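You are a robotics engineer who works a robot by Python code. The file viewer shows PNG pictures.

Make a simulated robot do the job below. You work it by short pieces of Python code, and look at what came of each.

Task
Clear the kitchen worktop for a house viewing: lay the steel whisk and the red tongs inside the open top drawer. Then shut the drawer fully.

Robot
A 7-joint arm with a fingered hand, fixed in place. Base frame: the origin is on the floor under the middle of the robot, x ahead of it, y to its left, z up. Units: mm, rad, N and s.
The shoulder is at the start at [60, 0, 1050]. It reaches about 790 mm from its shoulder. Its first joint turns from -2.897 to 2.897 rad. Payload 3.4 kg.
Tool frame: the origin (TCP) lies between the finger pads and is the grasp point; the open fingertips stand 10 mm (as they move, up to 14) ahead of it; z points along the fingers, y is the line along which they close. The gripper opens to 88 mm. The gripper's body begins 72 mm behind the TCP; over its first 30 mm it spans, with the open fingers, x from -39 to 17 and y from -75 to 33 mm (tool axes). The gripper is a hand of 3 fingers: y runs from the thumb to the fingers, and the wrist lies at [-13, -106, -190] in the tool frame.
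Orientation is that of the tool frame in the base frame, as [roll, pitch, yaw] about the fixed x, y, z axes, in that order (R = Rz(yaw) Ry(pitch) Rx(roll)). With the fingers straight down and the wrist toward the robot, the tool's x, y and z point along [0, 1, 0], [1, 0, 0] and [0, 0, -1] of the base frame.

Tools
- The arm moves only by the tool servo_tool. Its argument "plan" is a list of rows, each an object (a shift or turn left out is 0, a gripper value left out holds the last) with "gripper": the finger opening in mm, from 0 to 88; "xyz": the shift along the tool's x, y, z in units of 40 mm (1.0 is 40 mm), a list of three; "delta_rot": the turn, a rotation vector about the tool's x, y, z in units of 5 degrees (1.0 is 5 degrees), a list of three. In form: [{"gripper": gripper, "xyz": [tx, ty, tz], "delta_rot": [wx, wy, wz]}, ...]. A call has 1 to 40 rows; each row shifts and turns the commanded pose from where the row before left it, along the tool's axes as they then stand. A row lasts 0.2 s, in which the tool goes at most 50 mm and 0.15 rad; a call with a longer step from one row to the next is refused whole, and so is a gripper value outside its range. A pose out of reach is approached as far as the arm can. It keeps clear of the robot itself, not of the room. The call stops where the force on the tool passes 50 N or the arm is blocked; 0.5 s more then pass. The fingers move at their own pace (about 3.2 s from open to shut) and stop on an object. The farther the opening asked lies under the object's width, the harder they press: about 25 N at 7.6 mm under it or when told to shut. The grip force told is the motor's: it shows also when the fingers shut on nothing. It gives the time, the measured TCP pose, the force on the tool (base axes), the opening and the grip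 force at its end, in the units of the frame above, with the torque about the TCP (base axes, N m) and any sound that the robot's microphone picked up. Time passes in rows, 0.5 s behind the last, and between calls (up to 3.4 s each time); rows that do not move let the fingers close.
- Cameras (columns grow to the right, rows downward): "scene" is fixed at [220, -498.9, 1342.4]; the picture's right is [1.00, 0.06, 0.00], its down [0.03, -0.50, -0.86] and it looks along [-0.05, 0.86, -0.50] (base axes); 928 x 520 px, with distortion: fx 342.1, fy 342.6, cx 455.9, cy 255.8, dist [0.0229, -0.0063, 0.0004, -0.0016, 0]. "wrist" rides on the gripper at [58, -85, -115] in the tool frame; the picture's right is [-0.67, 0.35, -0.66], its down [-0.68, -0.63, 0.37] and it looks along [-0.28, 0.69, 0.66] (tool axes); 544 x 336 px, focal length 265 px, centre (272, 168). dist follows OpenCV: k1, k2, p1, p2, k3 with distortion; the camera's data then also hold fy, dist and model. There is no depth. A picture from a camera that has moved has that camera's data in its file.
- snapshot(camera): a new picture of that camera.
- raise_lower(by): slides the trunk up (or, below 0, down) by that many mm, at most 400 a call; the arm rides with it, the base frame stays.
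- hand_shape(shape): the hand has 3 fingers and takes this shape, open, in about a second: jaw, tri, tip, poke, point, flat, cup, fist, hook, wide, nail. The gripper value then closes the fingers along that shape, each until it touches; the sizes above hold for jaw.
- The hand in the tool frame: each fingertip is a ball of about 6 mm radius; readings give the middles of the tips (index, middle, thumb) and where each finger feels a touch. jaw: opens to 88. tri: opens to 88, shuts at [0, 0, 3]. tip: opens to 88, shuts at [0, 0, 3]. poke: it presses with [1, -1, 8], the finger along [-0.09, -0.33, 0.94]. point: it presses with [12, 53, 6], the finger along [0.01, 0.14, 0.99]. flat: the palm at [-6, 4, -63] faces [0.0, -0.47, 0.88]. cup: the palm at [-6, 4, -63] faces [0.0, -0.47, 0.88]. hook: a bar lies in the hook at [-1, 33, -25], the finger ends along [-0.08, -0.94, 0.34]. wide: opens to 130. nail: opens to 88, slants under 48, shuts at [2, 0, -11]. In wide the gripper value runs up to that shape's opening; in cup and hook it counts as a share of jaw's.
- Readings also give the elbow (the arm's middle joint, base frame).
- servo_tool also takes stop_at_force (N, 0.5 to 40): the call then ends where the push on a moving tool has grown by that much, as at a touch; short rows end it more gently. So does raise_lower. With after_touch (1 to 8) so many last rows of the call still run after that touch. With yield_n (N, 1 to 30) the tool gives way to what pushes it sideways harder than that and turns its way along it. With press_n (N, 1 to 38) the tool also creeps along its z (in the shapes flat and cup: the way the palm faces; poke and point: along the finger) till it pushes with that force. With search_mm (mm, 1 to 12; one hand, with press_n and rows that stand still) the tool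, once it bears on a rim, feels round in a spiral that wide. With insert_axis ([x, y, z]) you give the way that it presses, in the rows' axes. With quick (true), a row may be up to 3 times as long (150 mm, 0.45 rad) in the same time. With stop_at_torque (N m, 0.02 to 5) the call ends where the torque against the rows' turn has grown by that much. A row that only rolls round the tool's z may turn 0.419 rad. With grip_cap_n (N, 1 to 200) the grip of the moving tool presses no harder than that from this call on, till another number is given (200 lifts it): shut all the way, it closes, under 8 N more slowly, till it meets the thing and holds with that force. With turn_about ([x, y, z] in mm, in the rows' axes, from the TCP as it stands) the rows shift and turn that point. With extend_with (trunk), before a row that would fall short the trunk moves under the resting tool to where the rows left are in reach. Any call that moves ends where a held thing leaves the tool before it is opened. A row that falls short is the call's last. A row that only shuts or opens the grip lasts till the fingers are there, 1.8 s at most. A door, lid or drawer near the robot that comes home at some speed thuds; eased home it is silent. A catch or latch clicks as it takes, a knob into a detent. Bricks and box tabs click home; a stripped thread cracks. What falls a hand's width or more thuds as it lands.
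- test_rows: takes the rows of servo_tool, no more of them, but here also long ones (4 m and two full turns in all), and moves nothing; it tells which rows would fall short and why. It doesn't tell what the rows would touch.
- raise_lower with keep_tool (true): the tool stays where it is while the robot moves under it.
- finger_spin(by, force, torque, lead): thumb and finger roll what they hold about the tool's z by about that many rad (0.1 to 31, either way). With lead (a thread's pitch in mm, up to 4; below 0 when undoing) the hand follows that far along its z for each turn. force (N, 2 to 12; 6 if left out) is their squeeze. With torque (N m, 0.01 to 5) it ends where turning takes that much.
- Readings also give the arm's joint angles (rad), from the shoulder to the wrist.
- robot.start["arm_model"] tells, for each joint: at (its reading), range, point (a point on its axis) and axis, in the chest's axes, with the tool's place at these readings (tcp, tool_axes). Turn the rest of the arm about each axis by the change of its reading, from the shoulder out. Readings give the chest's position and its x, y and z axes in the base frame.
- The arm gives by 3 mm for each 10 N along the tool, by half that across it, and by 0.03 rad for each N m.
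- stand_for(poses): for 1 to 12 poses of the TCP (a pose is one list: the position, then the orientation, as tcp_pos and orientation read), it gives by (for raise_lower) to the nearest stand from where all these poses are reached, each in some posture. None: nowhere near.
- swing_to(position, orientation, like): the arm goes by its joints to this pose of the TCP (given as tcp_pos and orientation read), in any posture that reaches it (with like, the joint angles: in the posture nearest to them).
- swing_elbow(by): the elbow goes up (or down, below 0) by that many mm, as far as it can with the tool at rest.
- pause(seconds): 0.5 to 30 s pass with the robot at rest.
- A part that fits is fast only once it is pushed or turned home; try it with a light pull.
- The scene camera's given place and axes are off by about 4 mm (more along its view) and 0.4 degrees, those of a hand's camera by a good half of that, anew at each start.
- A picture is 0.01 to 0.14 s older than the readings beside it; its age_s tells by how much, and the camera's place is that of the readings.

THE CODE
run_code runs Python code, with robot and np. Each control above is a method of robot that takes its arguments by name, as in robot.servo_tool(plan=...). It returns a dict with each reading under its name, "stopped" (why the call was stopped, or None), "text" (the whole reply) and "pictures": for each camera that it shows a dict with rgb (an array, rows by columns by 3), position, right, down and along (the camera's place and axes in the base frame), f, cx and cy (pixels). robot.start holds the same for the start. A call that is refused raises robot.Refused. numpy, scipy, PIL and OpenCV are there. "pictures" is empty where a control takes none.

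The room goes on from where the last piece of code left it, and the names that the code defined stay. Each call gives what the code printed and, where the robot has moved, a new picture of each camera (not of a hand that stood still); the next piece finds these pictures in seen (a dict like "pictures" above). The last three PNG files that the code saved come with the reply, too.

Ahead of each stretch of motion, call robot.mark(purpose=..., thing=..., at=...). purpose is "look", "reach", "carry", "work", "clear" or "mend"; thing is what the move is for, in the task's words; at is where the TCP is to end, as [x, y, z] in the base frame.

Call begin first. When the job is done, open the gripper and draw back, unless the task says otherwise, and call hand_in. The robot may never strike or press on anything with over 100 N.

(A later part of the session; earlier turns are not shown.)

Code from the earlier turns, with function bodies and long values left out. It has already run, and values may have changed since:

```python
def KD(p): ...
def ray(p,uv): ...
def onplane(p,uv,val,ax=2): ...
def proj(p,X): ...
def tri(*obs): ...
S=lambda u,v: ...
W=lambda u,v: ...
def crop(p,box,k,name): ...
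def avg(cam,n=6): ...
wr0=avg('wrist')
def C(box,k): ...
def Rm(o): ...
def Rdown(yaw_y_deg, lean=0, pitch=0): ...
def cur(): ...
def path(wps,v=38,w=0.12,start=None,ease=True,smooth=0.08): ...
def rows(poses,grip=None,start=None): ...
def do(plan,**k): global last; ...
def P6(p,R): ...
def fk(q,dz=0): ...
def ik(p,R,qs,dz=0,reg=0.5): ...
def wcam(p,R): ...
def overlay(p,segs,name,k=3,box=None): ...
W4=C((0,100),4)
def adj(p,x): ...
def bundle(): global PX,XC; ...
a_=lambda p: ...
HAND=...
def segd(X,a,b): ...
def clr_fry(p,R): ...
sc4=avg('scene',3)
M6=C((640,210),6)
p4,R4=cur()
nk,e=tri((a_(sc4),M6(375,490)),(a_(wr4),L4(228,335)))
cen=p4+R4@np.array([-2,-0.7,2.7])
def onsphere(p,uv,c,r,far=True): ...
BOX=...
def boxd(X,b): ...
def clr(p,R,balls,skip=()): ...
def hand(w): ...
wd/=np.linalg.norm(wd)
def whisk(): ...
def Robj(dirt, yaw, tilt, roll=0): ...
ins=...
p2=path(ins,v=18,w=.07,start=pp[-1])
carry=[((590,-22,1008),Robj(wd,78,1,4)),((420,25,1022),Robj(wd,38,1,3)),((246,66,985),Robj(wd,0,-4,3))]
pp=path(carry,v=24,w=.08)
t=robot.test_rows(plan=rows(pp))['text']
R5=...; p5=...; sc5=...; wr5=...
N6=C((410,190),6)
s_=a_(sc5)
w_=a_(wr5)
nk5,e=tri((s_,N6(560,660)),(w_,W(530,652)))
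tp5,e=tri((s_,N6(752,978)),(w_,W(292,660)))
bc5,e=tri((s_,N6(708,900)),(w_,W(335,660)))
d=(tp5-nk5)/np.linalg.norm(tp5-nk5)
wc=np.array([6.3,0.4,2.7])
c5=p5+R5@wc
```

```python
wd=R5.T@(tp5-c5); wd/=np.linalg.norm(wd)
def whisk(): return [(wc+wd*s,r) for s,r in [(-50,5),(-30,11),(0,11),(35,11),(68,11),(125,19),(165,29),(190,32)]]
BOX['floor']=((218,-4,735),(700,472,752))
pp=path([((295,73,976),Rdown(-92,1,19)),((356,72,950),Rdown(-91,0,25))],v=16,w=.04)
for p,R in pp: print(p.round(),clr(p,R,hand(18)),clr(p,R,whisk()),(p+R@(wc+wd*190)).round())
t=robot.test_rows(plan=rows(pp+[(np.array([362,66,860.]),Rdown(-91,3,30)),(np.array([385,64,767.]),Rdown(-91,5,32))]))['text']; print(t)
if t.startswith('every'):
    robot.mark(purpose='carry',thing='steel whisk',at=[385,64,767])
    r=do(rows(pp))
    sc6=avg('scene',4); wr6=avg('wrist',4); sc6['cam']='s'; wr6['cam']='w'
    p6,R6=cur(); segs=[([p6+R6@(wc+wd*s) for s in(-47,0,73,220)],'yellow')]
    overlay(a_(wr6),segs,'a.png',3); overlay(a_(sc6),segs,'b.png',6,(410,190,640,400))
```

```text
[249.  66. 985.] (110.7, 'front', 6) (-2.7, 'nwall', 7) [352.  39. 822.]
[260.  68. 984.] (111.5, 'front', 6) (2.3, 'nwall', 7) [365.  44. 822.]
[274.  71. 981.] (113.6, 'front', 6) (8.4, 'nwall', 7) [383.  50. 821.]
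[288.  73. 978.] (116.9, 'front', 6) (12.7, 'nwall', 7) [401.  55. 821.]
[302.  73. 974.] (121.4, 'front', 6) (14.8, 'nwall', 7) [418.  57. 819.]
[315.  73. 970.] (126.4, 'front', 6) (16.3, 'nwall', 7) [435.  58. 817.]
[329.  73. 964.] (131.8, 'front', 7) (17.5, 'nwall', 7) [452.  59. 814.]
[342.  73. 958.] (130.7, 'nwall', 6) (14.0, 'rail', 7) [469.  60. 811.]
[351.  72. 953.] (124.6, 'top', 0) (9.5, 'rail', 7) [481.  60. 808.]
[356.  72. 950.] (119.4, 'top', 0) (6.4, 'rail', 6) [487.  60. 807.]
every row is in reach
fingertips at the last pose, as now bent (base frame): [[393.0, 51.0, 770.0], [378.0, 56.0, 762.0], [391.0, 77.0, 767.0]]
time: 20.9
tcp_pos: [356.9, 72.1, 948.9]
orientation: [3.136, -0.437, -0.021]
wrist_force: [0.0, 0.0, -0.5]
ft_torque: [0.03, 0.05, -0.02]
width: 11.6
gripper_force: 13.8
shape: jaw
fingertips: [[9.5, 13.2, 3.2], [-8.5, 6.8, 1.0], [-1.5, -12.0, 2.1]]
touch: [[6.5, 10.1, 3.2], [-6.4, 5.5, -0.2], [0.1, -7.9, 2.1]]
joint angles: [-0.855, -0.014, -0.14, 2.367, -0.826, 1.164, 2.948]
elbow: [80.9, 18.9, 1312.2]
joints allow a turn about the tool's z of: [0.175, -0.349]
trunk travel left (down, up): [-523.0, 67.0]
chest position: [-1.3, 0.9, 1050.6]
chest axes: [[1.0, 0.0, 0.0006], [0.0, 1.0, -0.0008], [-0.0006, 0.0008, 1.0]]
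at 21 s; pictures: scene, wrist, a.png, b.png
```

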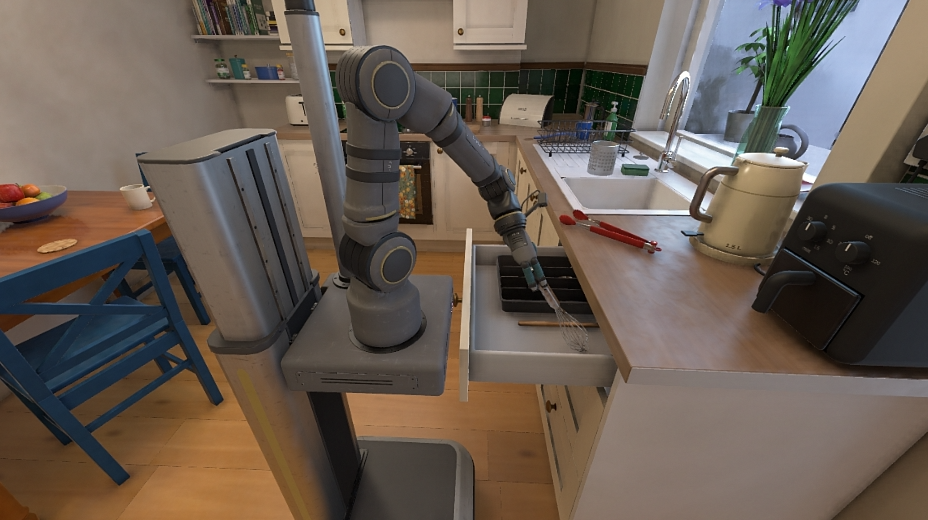

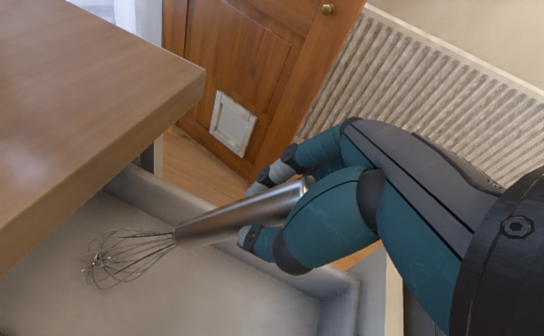

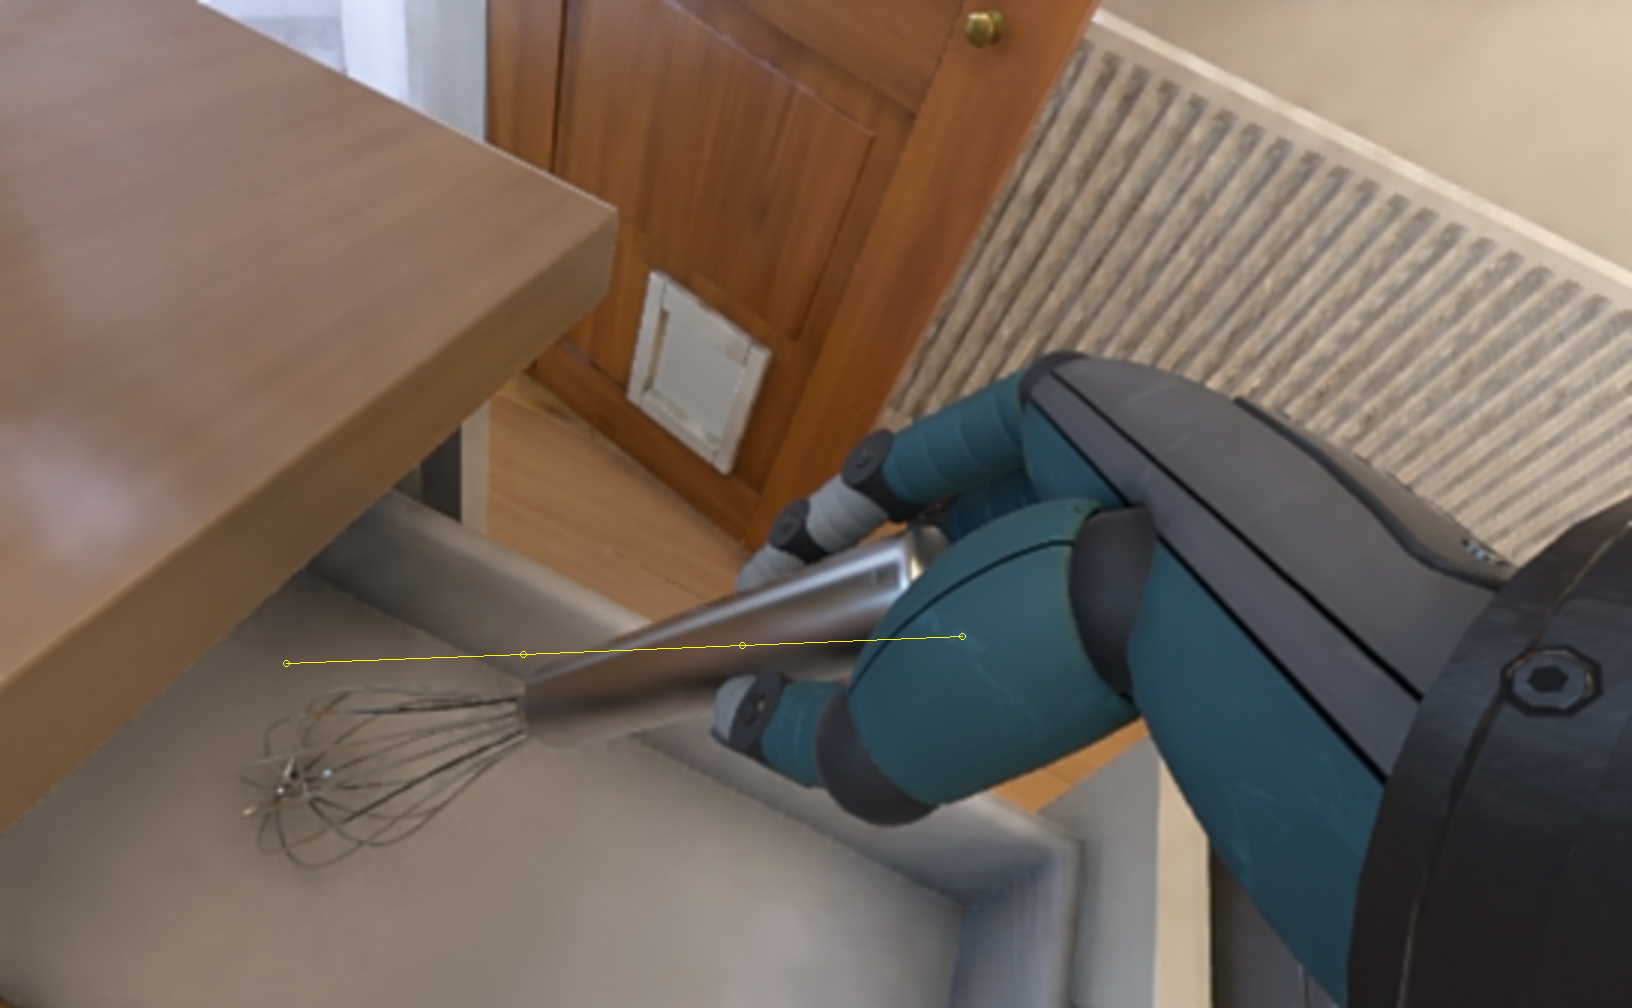

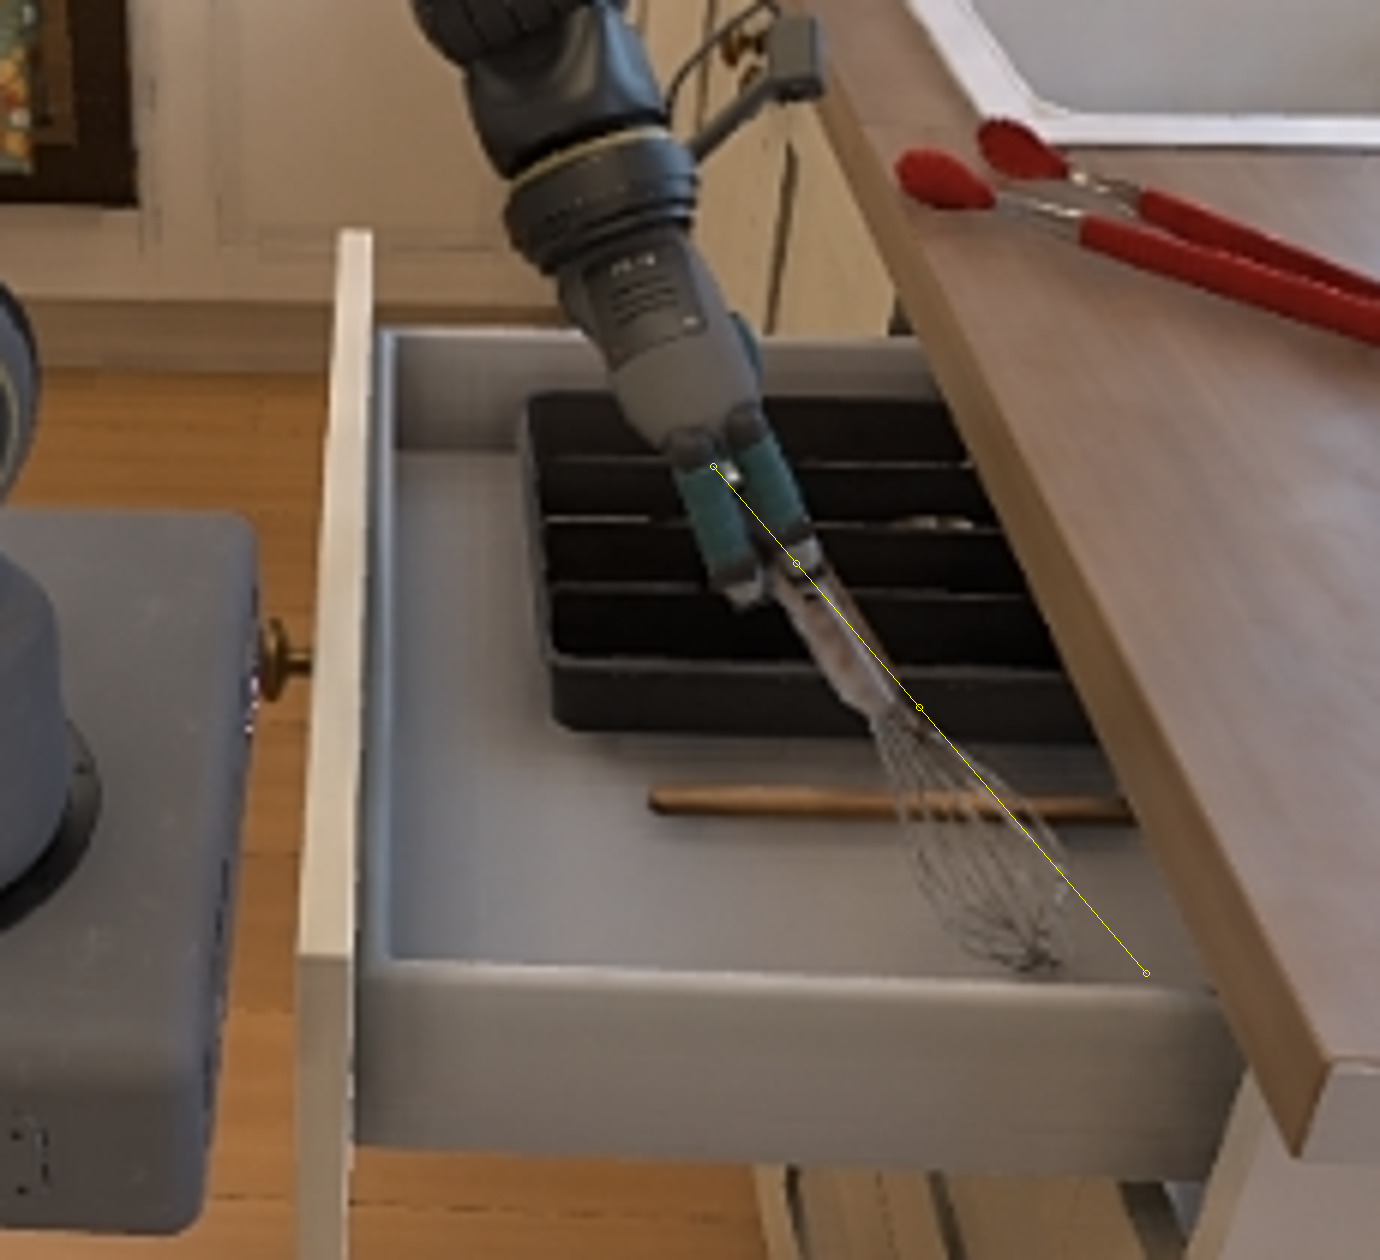

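```python
s_=a_(sc6); w_=a_(wr6)
nk6,e=tri((s_,N6(882,712)),(w_,W(530,712))); print('neck',nk6,e)
tp6,e=tri((s_,N6(1038,955)),(w_,W(290,780))); print('tip',tp6,e,np.linalg.norm(tp6-nk6))
d=(tp6-nk6)/np.linalg.norm(tp6-nk6); print(d,np.degrees(np.arcsin(d[2])),R6.T@d,np.linalg.norm(tp6-p6))
print('floor corner',tri((a_(wr5),W(603,803)),(w_,W(962,905))),onplane(w_,W(962,905),10,1),onplane(w_,W(962,905),231.5,0),onplane(w_,W(305,567),10,1))
print('stile edge',tri((a_(wr5),W(78,398)),(w_,W(462,520))),onplane(w_,W(462,520),-30,1),onplane(w_,W(462,520),-45,1))
print('fork',onplane(a_(wr0),W(455,645),756),onplane(a_(wr0),W(615,470),756),'spoons',onplane(a_(wr0),W(652,757),756),onplane(a_(wr0),W(728,620),756))
def mk(yaw,l):
    return [((328,70,917),Rdown(yaw,l*.2,28)),((324,68,888),Rdown(yaw,l*.4,31)),((340,67,858),Rdown(yaw,l*.6,35)),((368,66,826),Rdown(yaw,l*.8,39)),((392,65,797),Rdown(yaw,l,41)),((402,65,772),Rdown(yaw,l,41))]
for yaw,l in [(-91,3),(-88,3)]:
    pp=path(mk(yaw,l),v=14,w=.04)
    print(robot.test_rows(plan=rows(pp))['text'])
for p,R in pp: print(p.round(),clr(p,R,hand(18)))
```

```text
neck [402.725  75.085 884.888] [1.0, 1.0]
tip [482.162  84.343 763.53 ] [2.7, 2.7] 145.34001840700813
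[ 0.547  0.064 -0.835] -56.61514829978617 [ 0.14  -0.081  0.987] 224.0592901736108
floor corner (array([229.976,   6.376, 744.943]), [0.3, 0.3]) [232.887  10.    752.318] [231.5     8.433 748.801] [544.652  10.    757.193]
stile edge (array([503.83 , -36.019, 767.046]), [2.2, 2.2]) [498.798 -30.    780.656] [509.798 -45.    756.511]
fork [345.983 416.547 756.   ] [555.737 412.77  756.   ] spoons [373.071 244.975 756.   ] [518.659 247.617 756.   ]
would fall short: row 7, 8, 9, 10, 11, 12, 13, 14, 15, 16, 17, 18 (row 7: the arm would meet the robot's body; short by 10.0 mm and 0.017 rad; another posture of the arm reaches the last pose; with extend_with the robot looks for a place from which the rows are in reach)
fingertips at the last pose, as now bent (base frame): [[410.0, 53.0, 777.0], [395.0, 60.0, 767.0], [402.0, 78.0, 771.0]]
would fall short: row 7, 8, 9, 10, 11, 12, 13, 14, 15, 16, 17, 18 (row 7: the arm would meet the robot's body; short by 13.0 mm and 0.035 rad; another posture of the arm reaches the last pose; with extend_with the robot looks for a place from which the rows are in reach)
fingertips at the last pose, as now bent (base frame): [[411.0, 54.0, 776.0], [395.0, 59.0, 767.0], [402.0, 78.0, 771.0]]
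[352.  72. 946.] (119.5, 'nwall', 6)
[344.  72. 940.] (113.4, 'nwall', 6)
[335.  71. 930.] (104.0, 'nwall', 6)
[329.  70. 919.] (93.6, 'nwall', 7)
[326.  69. 907.] (81.4, 'nwall', 7)
[324.  68. 893.] (68.1, 'nwall', 7)
[325.  68. 881.] (56.2, 'nwall', 7)
[332.  67. 869.] (45.3, 'nwall', 7)
[340.  67. 858.] (35.6, 'nwall', 7)
[348.  67. 847.] (27.6, 'nwall', 7)
[357.  66. 838.] (21.6, 'nwall', 7)
[366.  66. 828.] (17.4, 'nwall', 8)
[375.  66. 818.] (9.9, 'nwall', 8)
[384.  65. 808.] (6.4, 'nwall', 8)
[392.  65. 797.] (6.3, 'nwall', 8)
[397.  65. 786.] (6.3, 'nwall', 8)
[401.  65. 777.] (6.3, 'nwall', 8)
[402.  65. 772.] (6.3, 'nwall', 8)
at 21 s; pictures: scene, wrist
```

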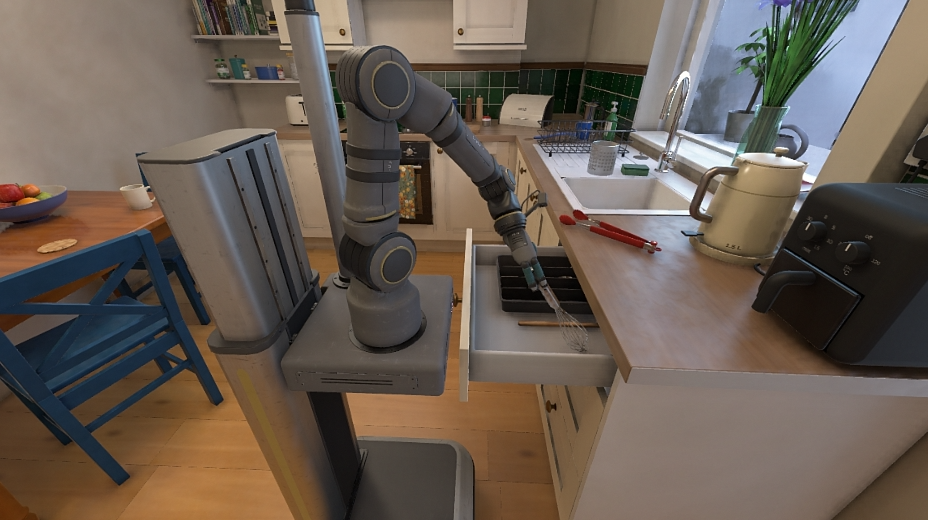

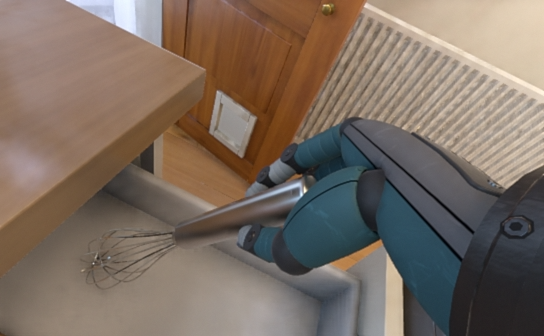

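```python
def mk(yaw,l,ths,xs,y=64):
    zs=[918,888,858,826,797,770]; ls=[.7,1,1,1,1,1]; ys=[68,66,y,y,y,y]
    return [((x,yy,z),Rdown(yaw,l*k,t)) for x,yy,z,t,k in zip(xs,ys,zs,ths,ls)]
V={}
for nm,args in {'a':(-91,7,[26,28,30,32,34,35],[336,338,352,372,388,395]),
                'b':(-91,7,[25,25,26,28,30,32],[336,336,348,368,384,390]),
                'c':(-91,7,[25,25,25,25,25,25],[336,336,346,360,372,378]),
                'd':(-96,4,[26,28,30,32,34,35],[336,338,352,372,388,395]),
                'e':(-96,4,[25,25,26,28,30,30],[336,336,348,368,384,390])}.items():
    V[nm]=path(mk(*args),v=14,w=.04)
    print(nm,len(V[nm]),robot.test_rows(plan=rows(V[nm]))['text'].split('\n')[0],min(clr(p,R,hand(30)) for p,R in V[nm][:-3]))
```

```text
a 17 every row is in reach (6.9, 'nwall', 8)
b 17 every row is in reach (6.8, 'nwall', 8)
c 16 every row is in reach (6.8, 'nwall', 8)
d 17 every row is in reach (7.8, 'nwall', 8)
e 17 every row is in reach (7.6, 'nwall', 8)
at 21 s; pictures: scene, wrist
```

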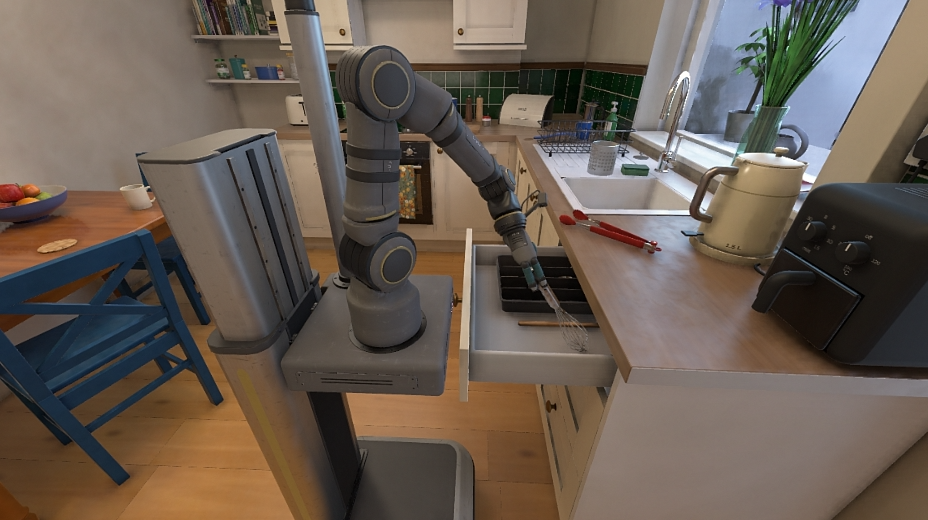

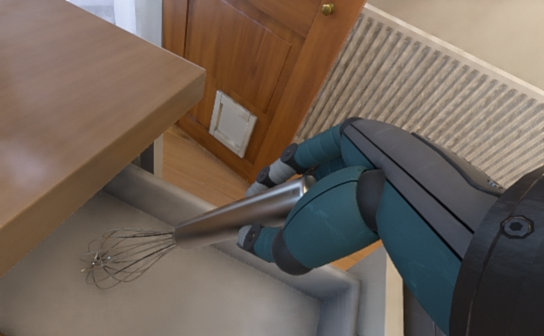

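```python
robot.mark(purpose='carry',thing='steel whisk',at=[392,64,768])
pp=[q for q in V['d'] if q[0][2]>840]
r=do(rows(pp),stop_at_force=6)
def look(box=(410,190,640,400),k=6,segs=()):
    s=avg('scene',4); w=avg('wrist',4); s['cam']='s'; w['cam']='w'
    overlay(a_(w),segs,'a.png',3); overlay(a_(s),segs,'b.png',k,box); return s,w
sc7,wr7=look()
```

```text
time: 26.2
tcp_pos: [361.3, 63.7, 843.0]
orientation: [3.074, -0.545, -0.105]
wrist_force: [0.1, 0.0, 0.6]
ft_torque: [-0.01, -0.12, -0.01]
width: 13.5
gripper_force: 13.1
shape: jaw
fingertips: [[5.9, 12.4, 3.0], [-9.5, 9.5, 2.2], [0.4, -14.7, 1.8]]
touch: [[4.6, 9.4, 2.9], [-7.4, 5.7, -0.4], [1.2, -11.4, 1.9]]
joint angles: [-1.784, 0.84, -1.059, 2.339, -0.154, 0.668, 2.798]
elbow: [46.8, 207.3, 1211.7]
joints allow a turn about the tool's z of: [2.793, -0.349]
trunk travel left (down, up): [-523.0, 67.0]
chest position: [-1.2, 1.2, 1049.1]
chest axes: [[1.0, 0.0, 0.0006], [0.0, 1.0, -0.0011], [-0.0006, 0.0011, 1.0]]
at 26 s; pictures: scene, wrist, a.png, b.png
```

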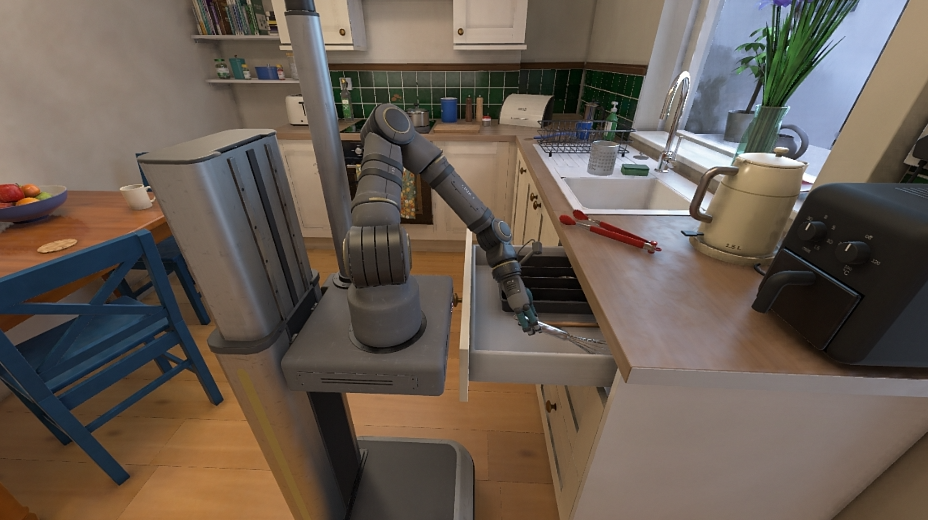

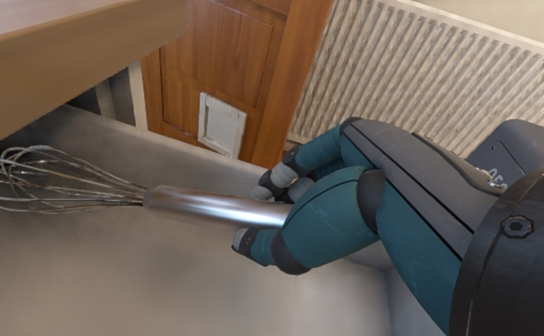

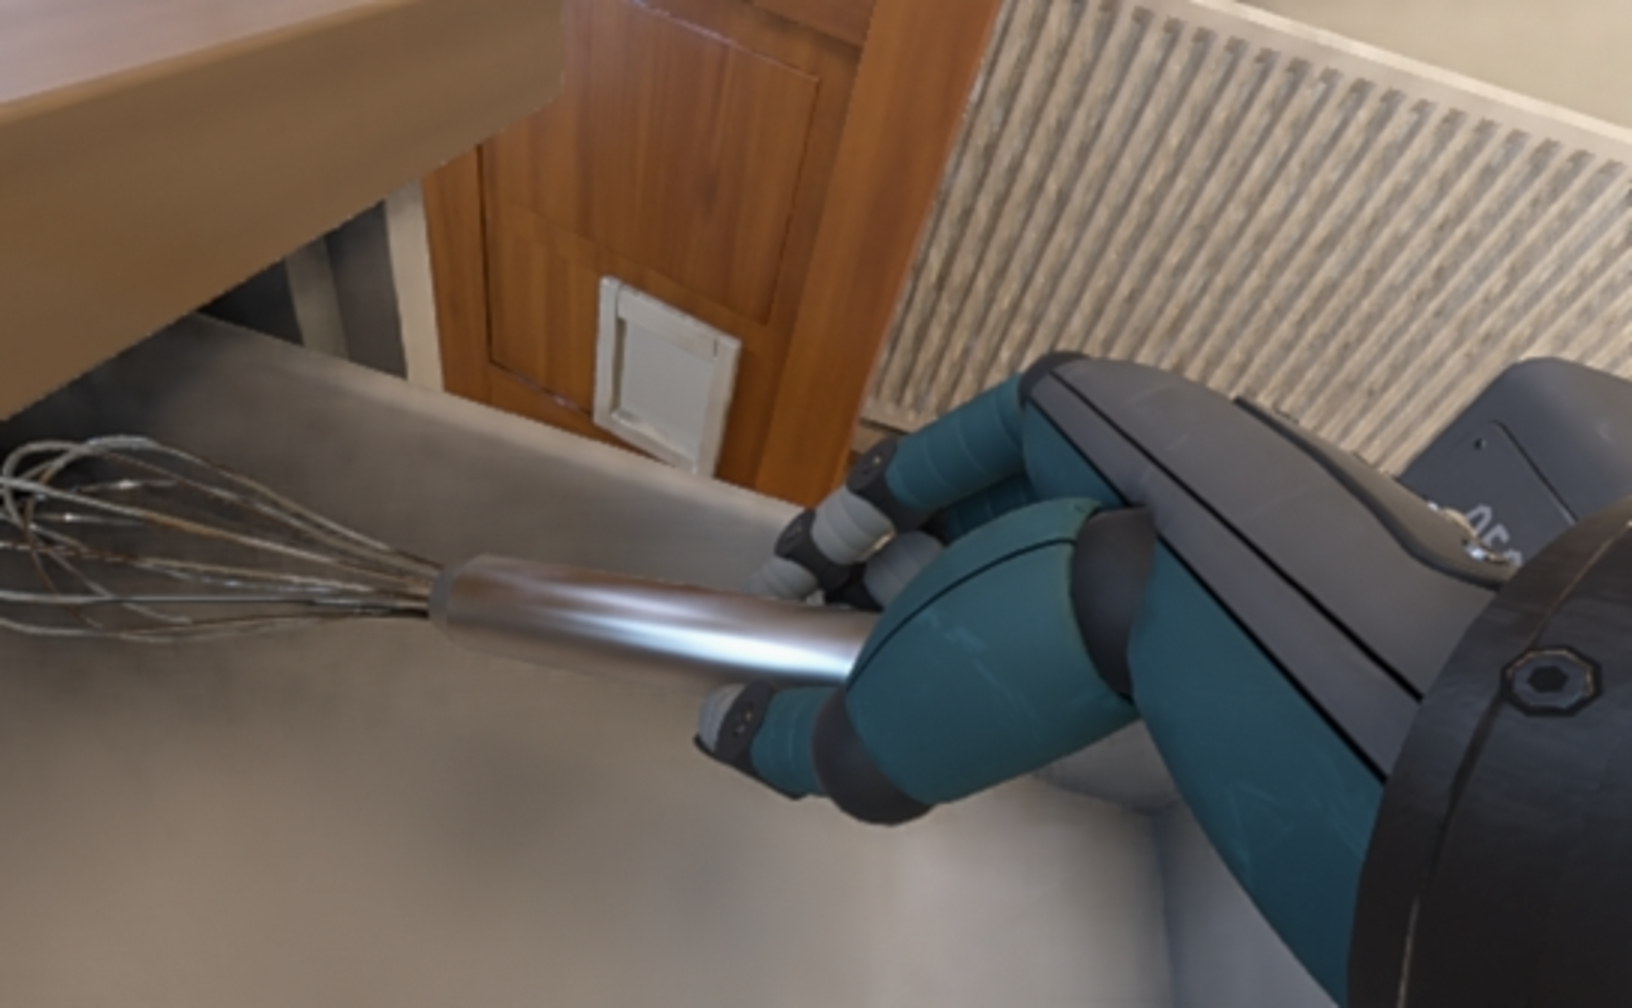

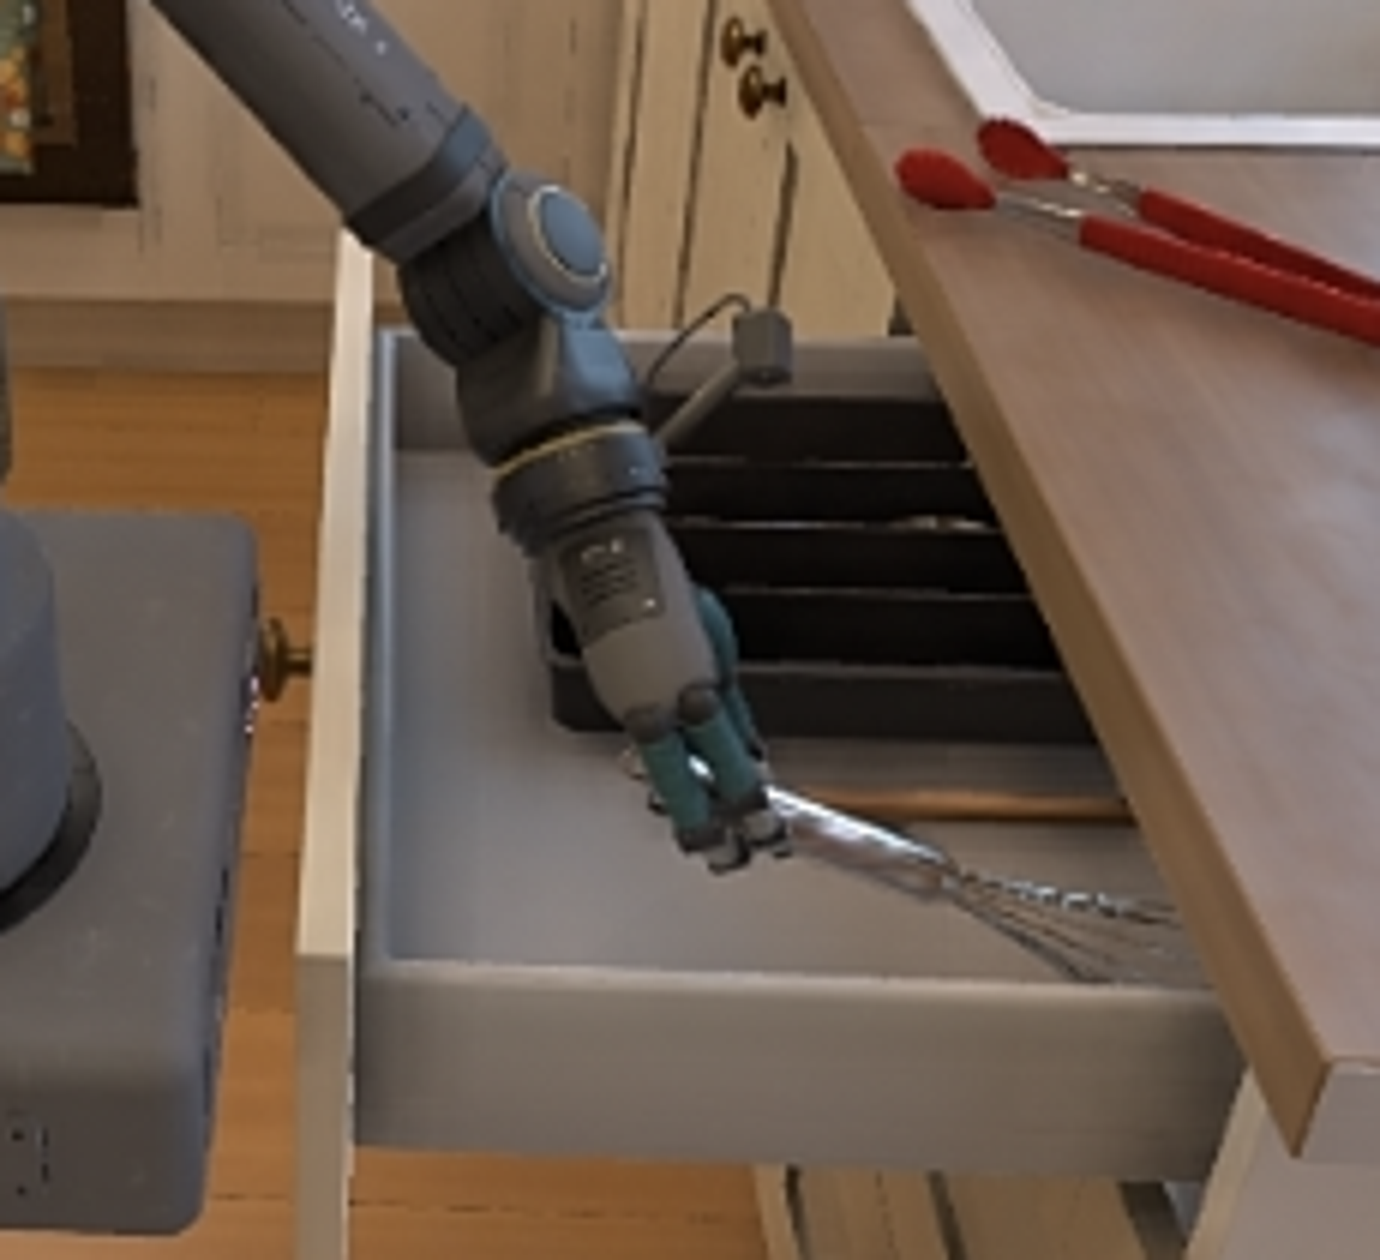

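```python
print('neck',tri((a_(sc7),N6(945,878)),(a_(wr7),W(438,597))),'balloon',onplane(a_(wr7),W(90,538),783))
pp=path([((378,63,808),Rdown(-96,4,32)),((386,63,765.5),Rdown(-96,4,32))],v=10,w=.04)
t=robot.test_rows(plan=rows(pp))['text']; print(t, min(clr(p,R,hand(34),skip=('floor',)) for p,R in pp))
if t.startswith('every'):
    r=do(rows(pp),stop_at_force=3)
    sc8,wr8=look()
```

```text
neck (array([431.722,  60.758, 822.616]), [1.8, 1.8]) balloon [537.654  49.299 783.   ]
every row is in reach
fingertips at the last pose, as now bent (base frame): [[390.0, 52.0, 767.0], [377.0, 56.0, 760.0], [388.0, 79.0, 763.0]] (6.0, 'nwall', 8)
time: 30.2
tcp_pos: [385.7, 65.3, 766.5]
orientation: [3.074, -0.551, -0.104]
wrist_force: [0.7, -1.3, 2.0]
ft_torque: [-0.03, 0.06, 0.01]
width: 4.2
gripper_force: 1.4
shape: jaw
fingertips: [[4.9, 4.8, 2.6], [-9.5, 5.6, 3.5], [1.1, -9.1, 1.7]]
touch: [[7.1, 8.1, -11.9], [-13.5, 4.4, 8.6], [2.6, -10.2, -17.0]]
joint angles: [-1.62, 1.171, -0.894, 2.168, 0.127, 0.538, 2.698]
elbow: [74.5, 248.3, 1130.2]
joints allow a turn about the tool's z of: [3.491, -0.524]
trunk travel left (down, up): [-523.0, 67.0]
chest position: [-1.2, 1.1, 1049.2]
chest axes: [[1.0, 0.0, 0.0007], [0.0, 1.0, -0.0011], [-0.0007, 0.0011, 1.0]]
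at 30 s; pictures: scene, wrist, a.png, b.png
```

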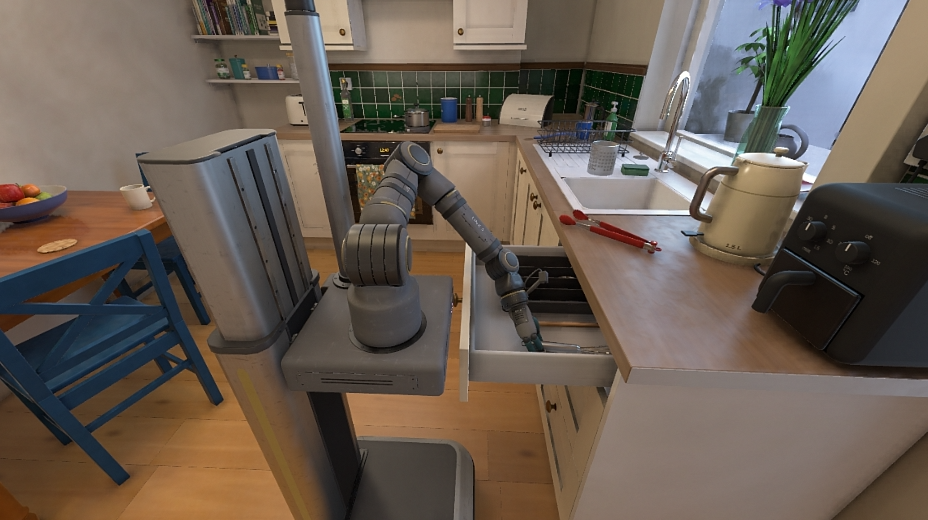

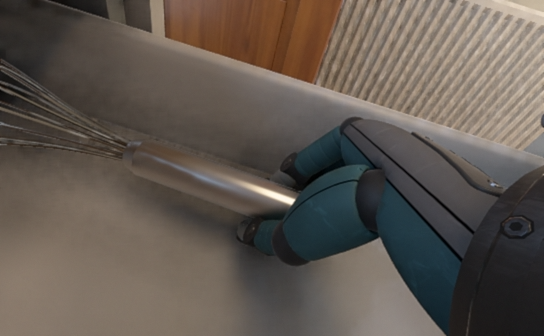

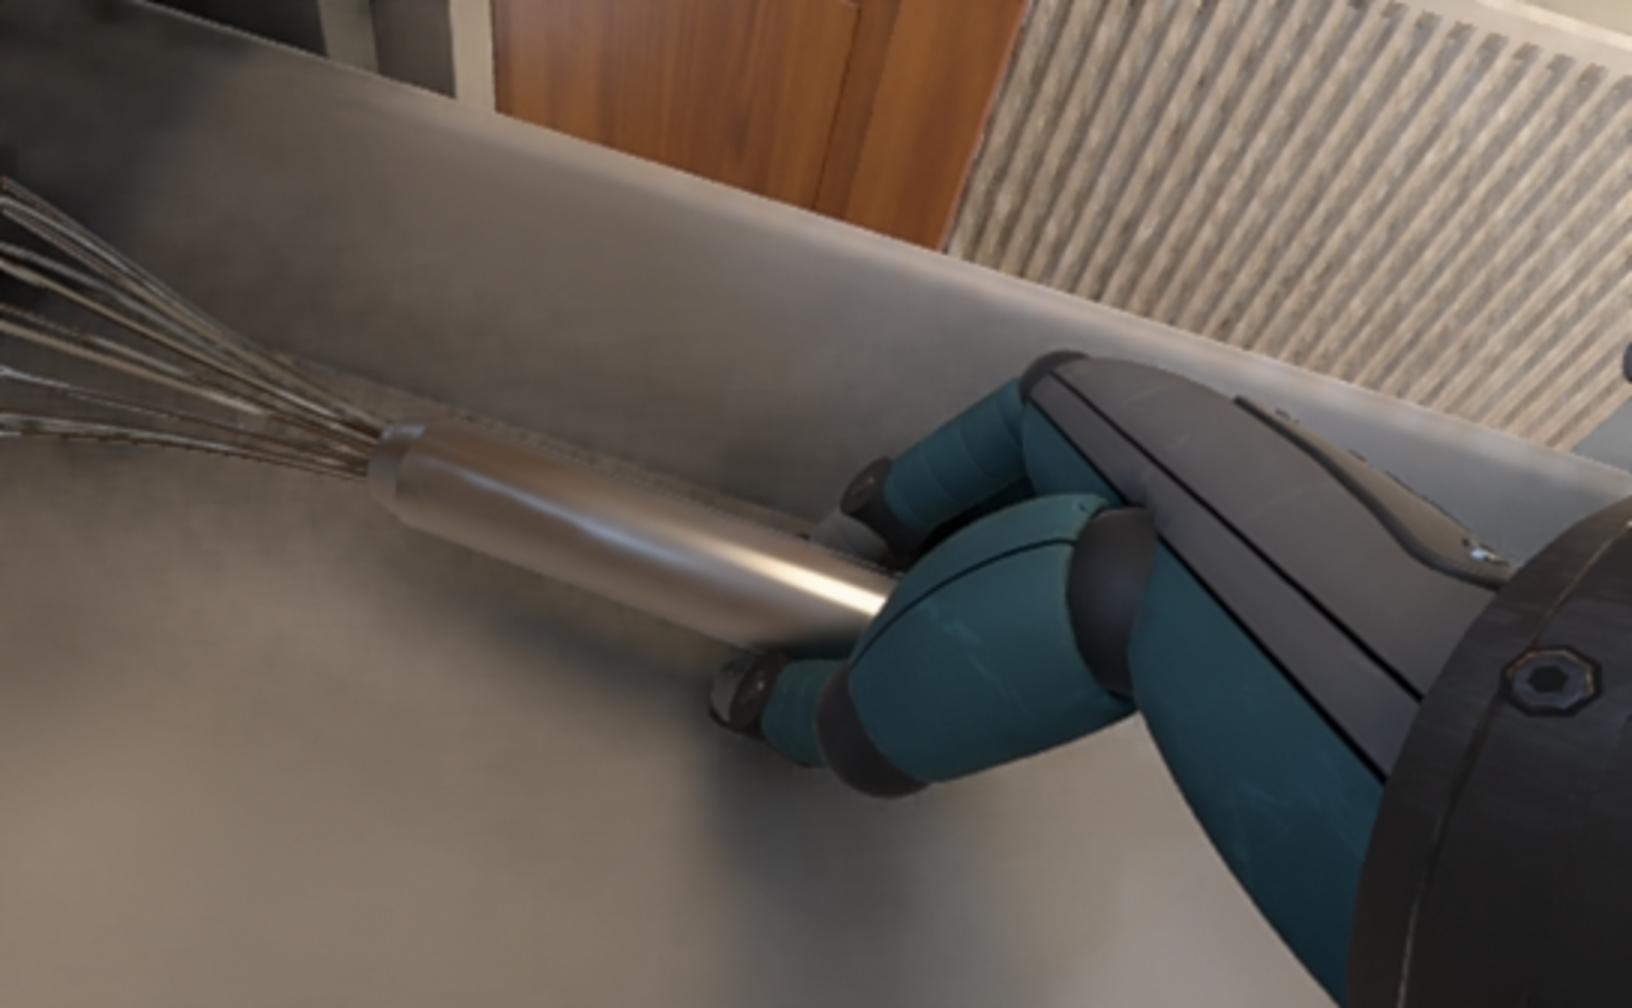

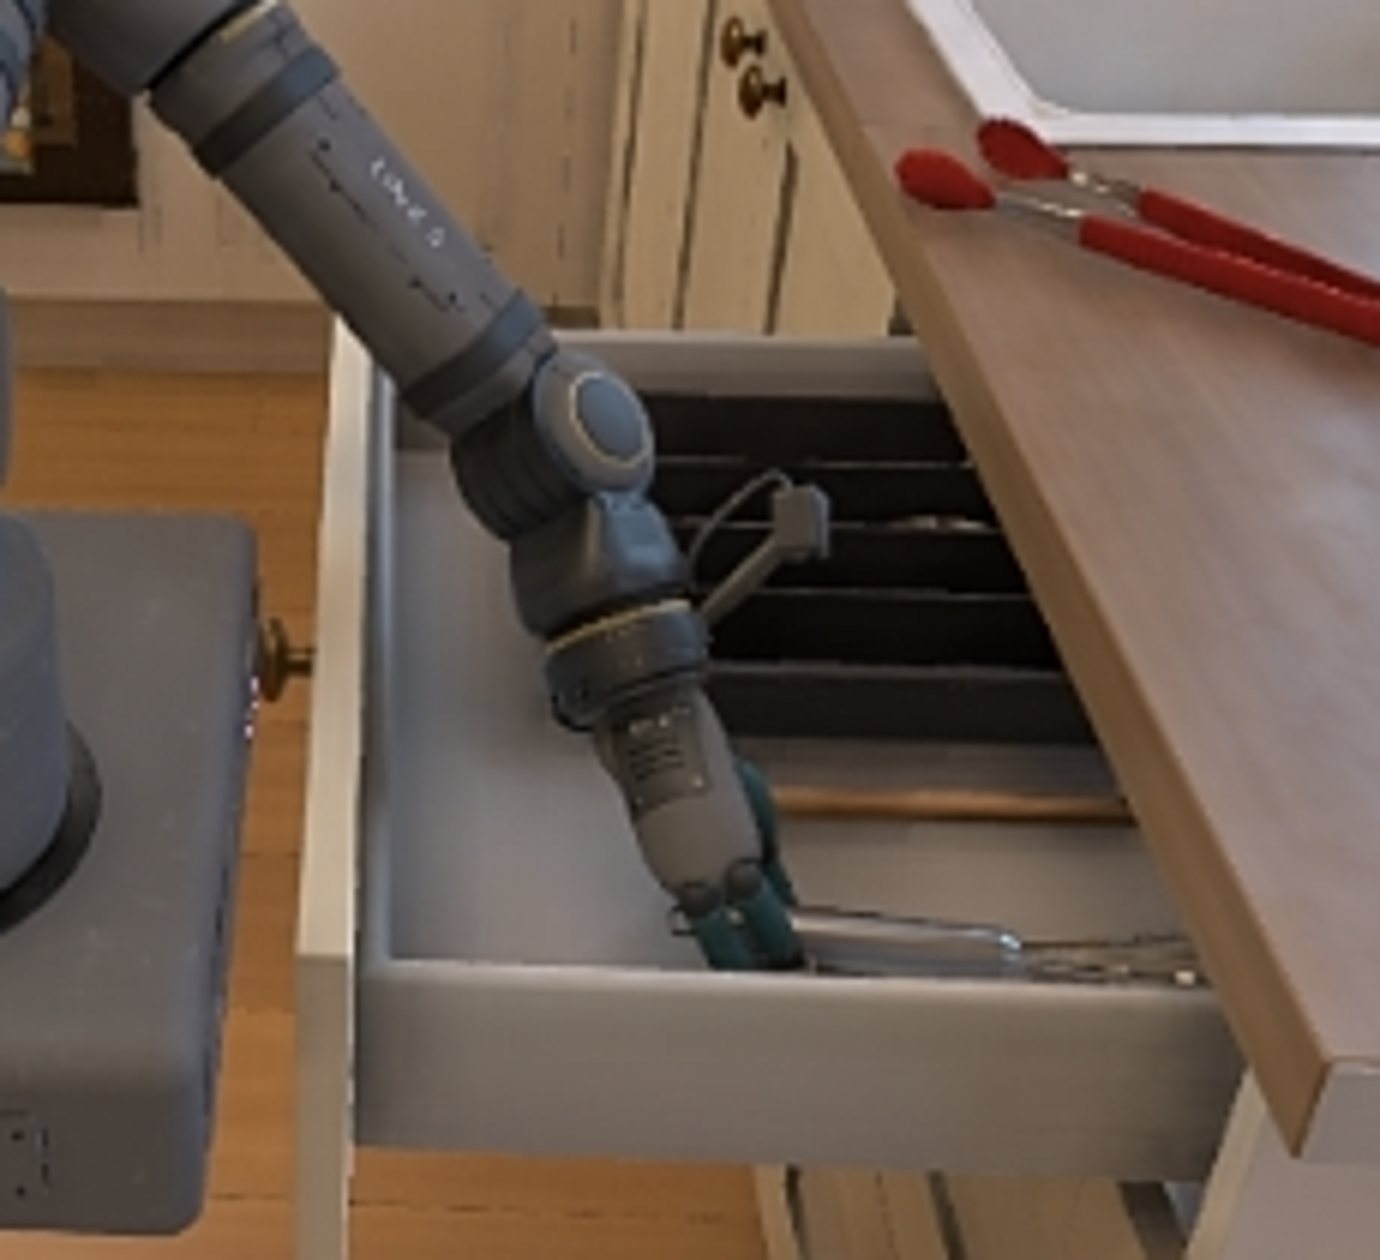

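```python
p8,R8=cur(); print('floor',p8+R8@np.array([-13.5,4.4,8.6]))
robot.mark(purpose='clear',thing='steel whisk',at=[380,68,860])
pp=[(p8+[0,0,z],R8) for z in (1,1.5,2,2.3,2.6,2.8)]
gs=[13,18,23,28,33,37]
r=do(rows(pp,grip=lambda i,n:gs[i]))
sc9,wr9=look()
```

```text
floor [378.057  61.1   752.375]
time: 33.0
tcp_pos: [386.0, 63.5, 769.4]
orientation: [3.074, -0.551, -0.102]
wrist_force: [0.0, 0.6, 0.2]
ft_torque: [-0.01, 0.01, -0.03]
width: 35.1
gripper_force: 0.0
shape: jaw
fingertips: [[4.5, 23.9, 3.7], [-8.2, 24.2, 4.0], [0.0, -25.2, 3.8]]
joint angles: [-1.623, 1.162, -0.901, 2.171, 0.124, 0.541, 2.693]
elbow: [72.6, 247.8, 1134.8]
joints allow a turn about the tool's z of: [3.316, -0.524]
trunk travel left (down, up): [-523.0, 67.0]
chest position: [-1.1, 1.2, 1049.1]
chest axes: [[1.0, 0.0, 0.0006], [0.0, 1.0, -0.0012], [-0.0006, 0.0012, 1.0]]
at 33 s; pictures: scene, wrist, a.png, b.png
```

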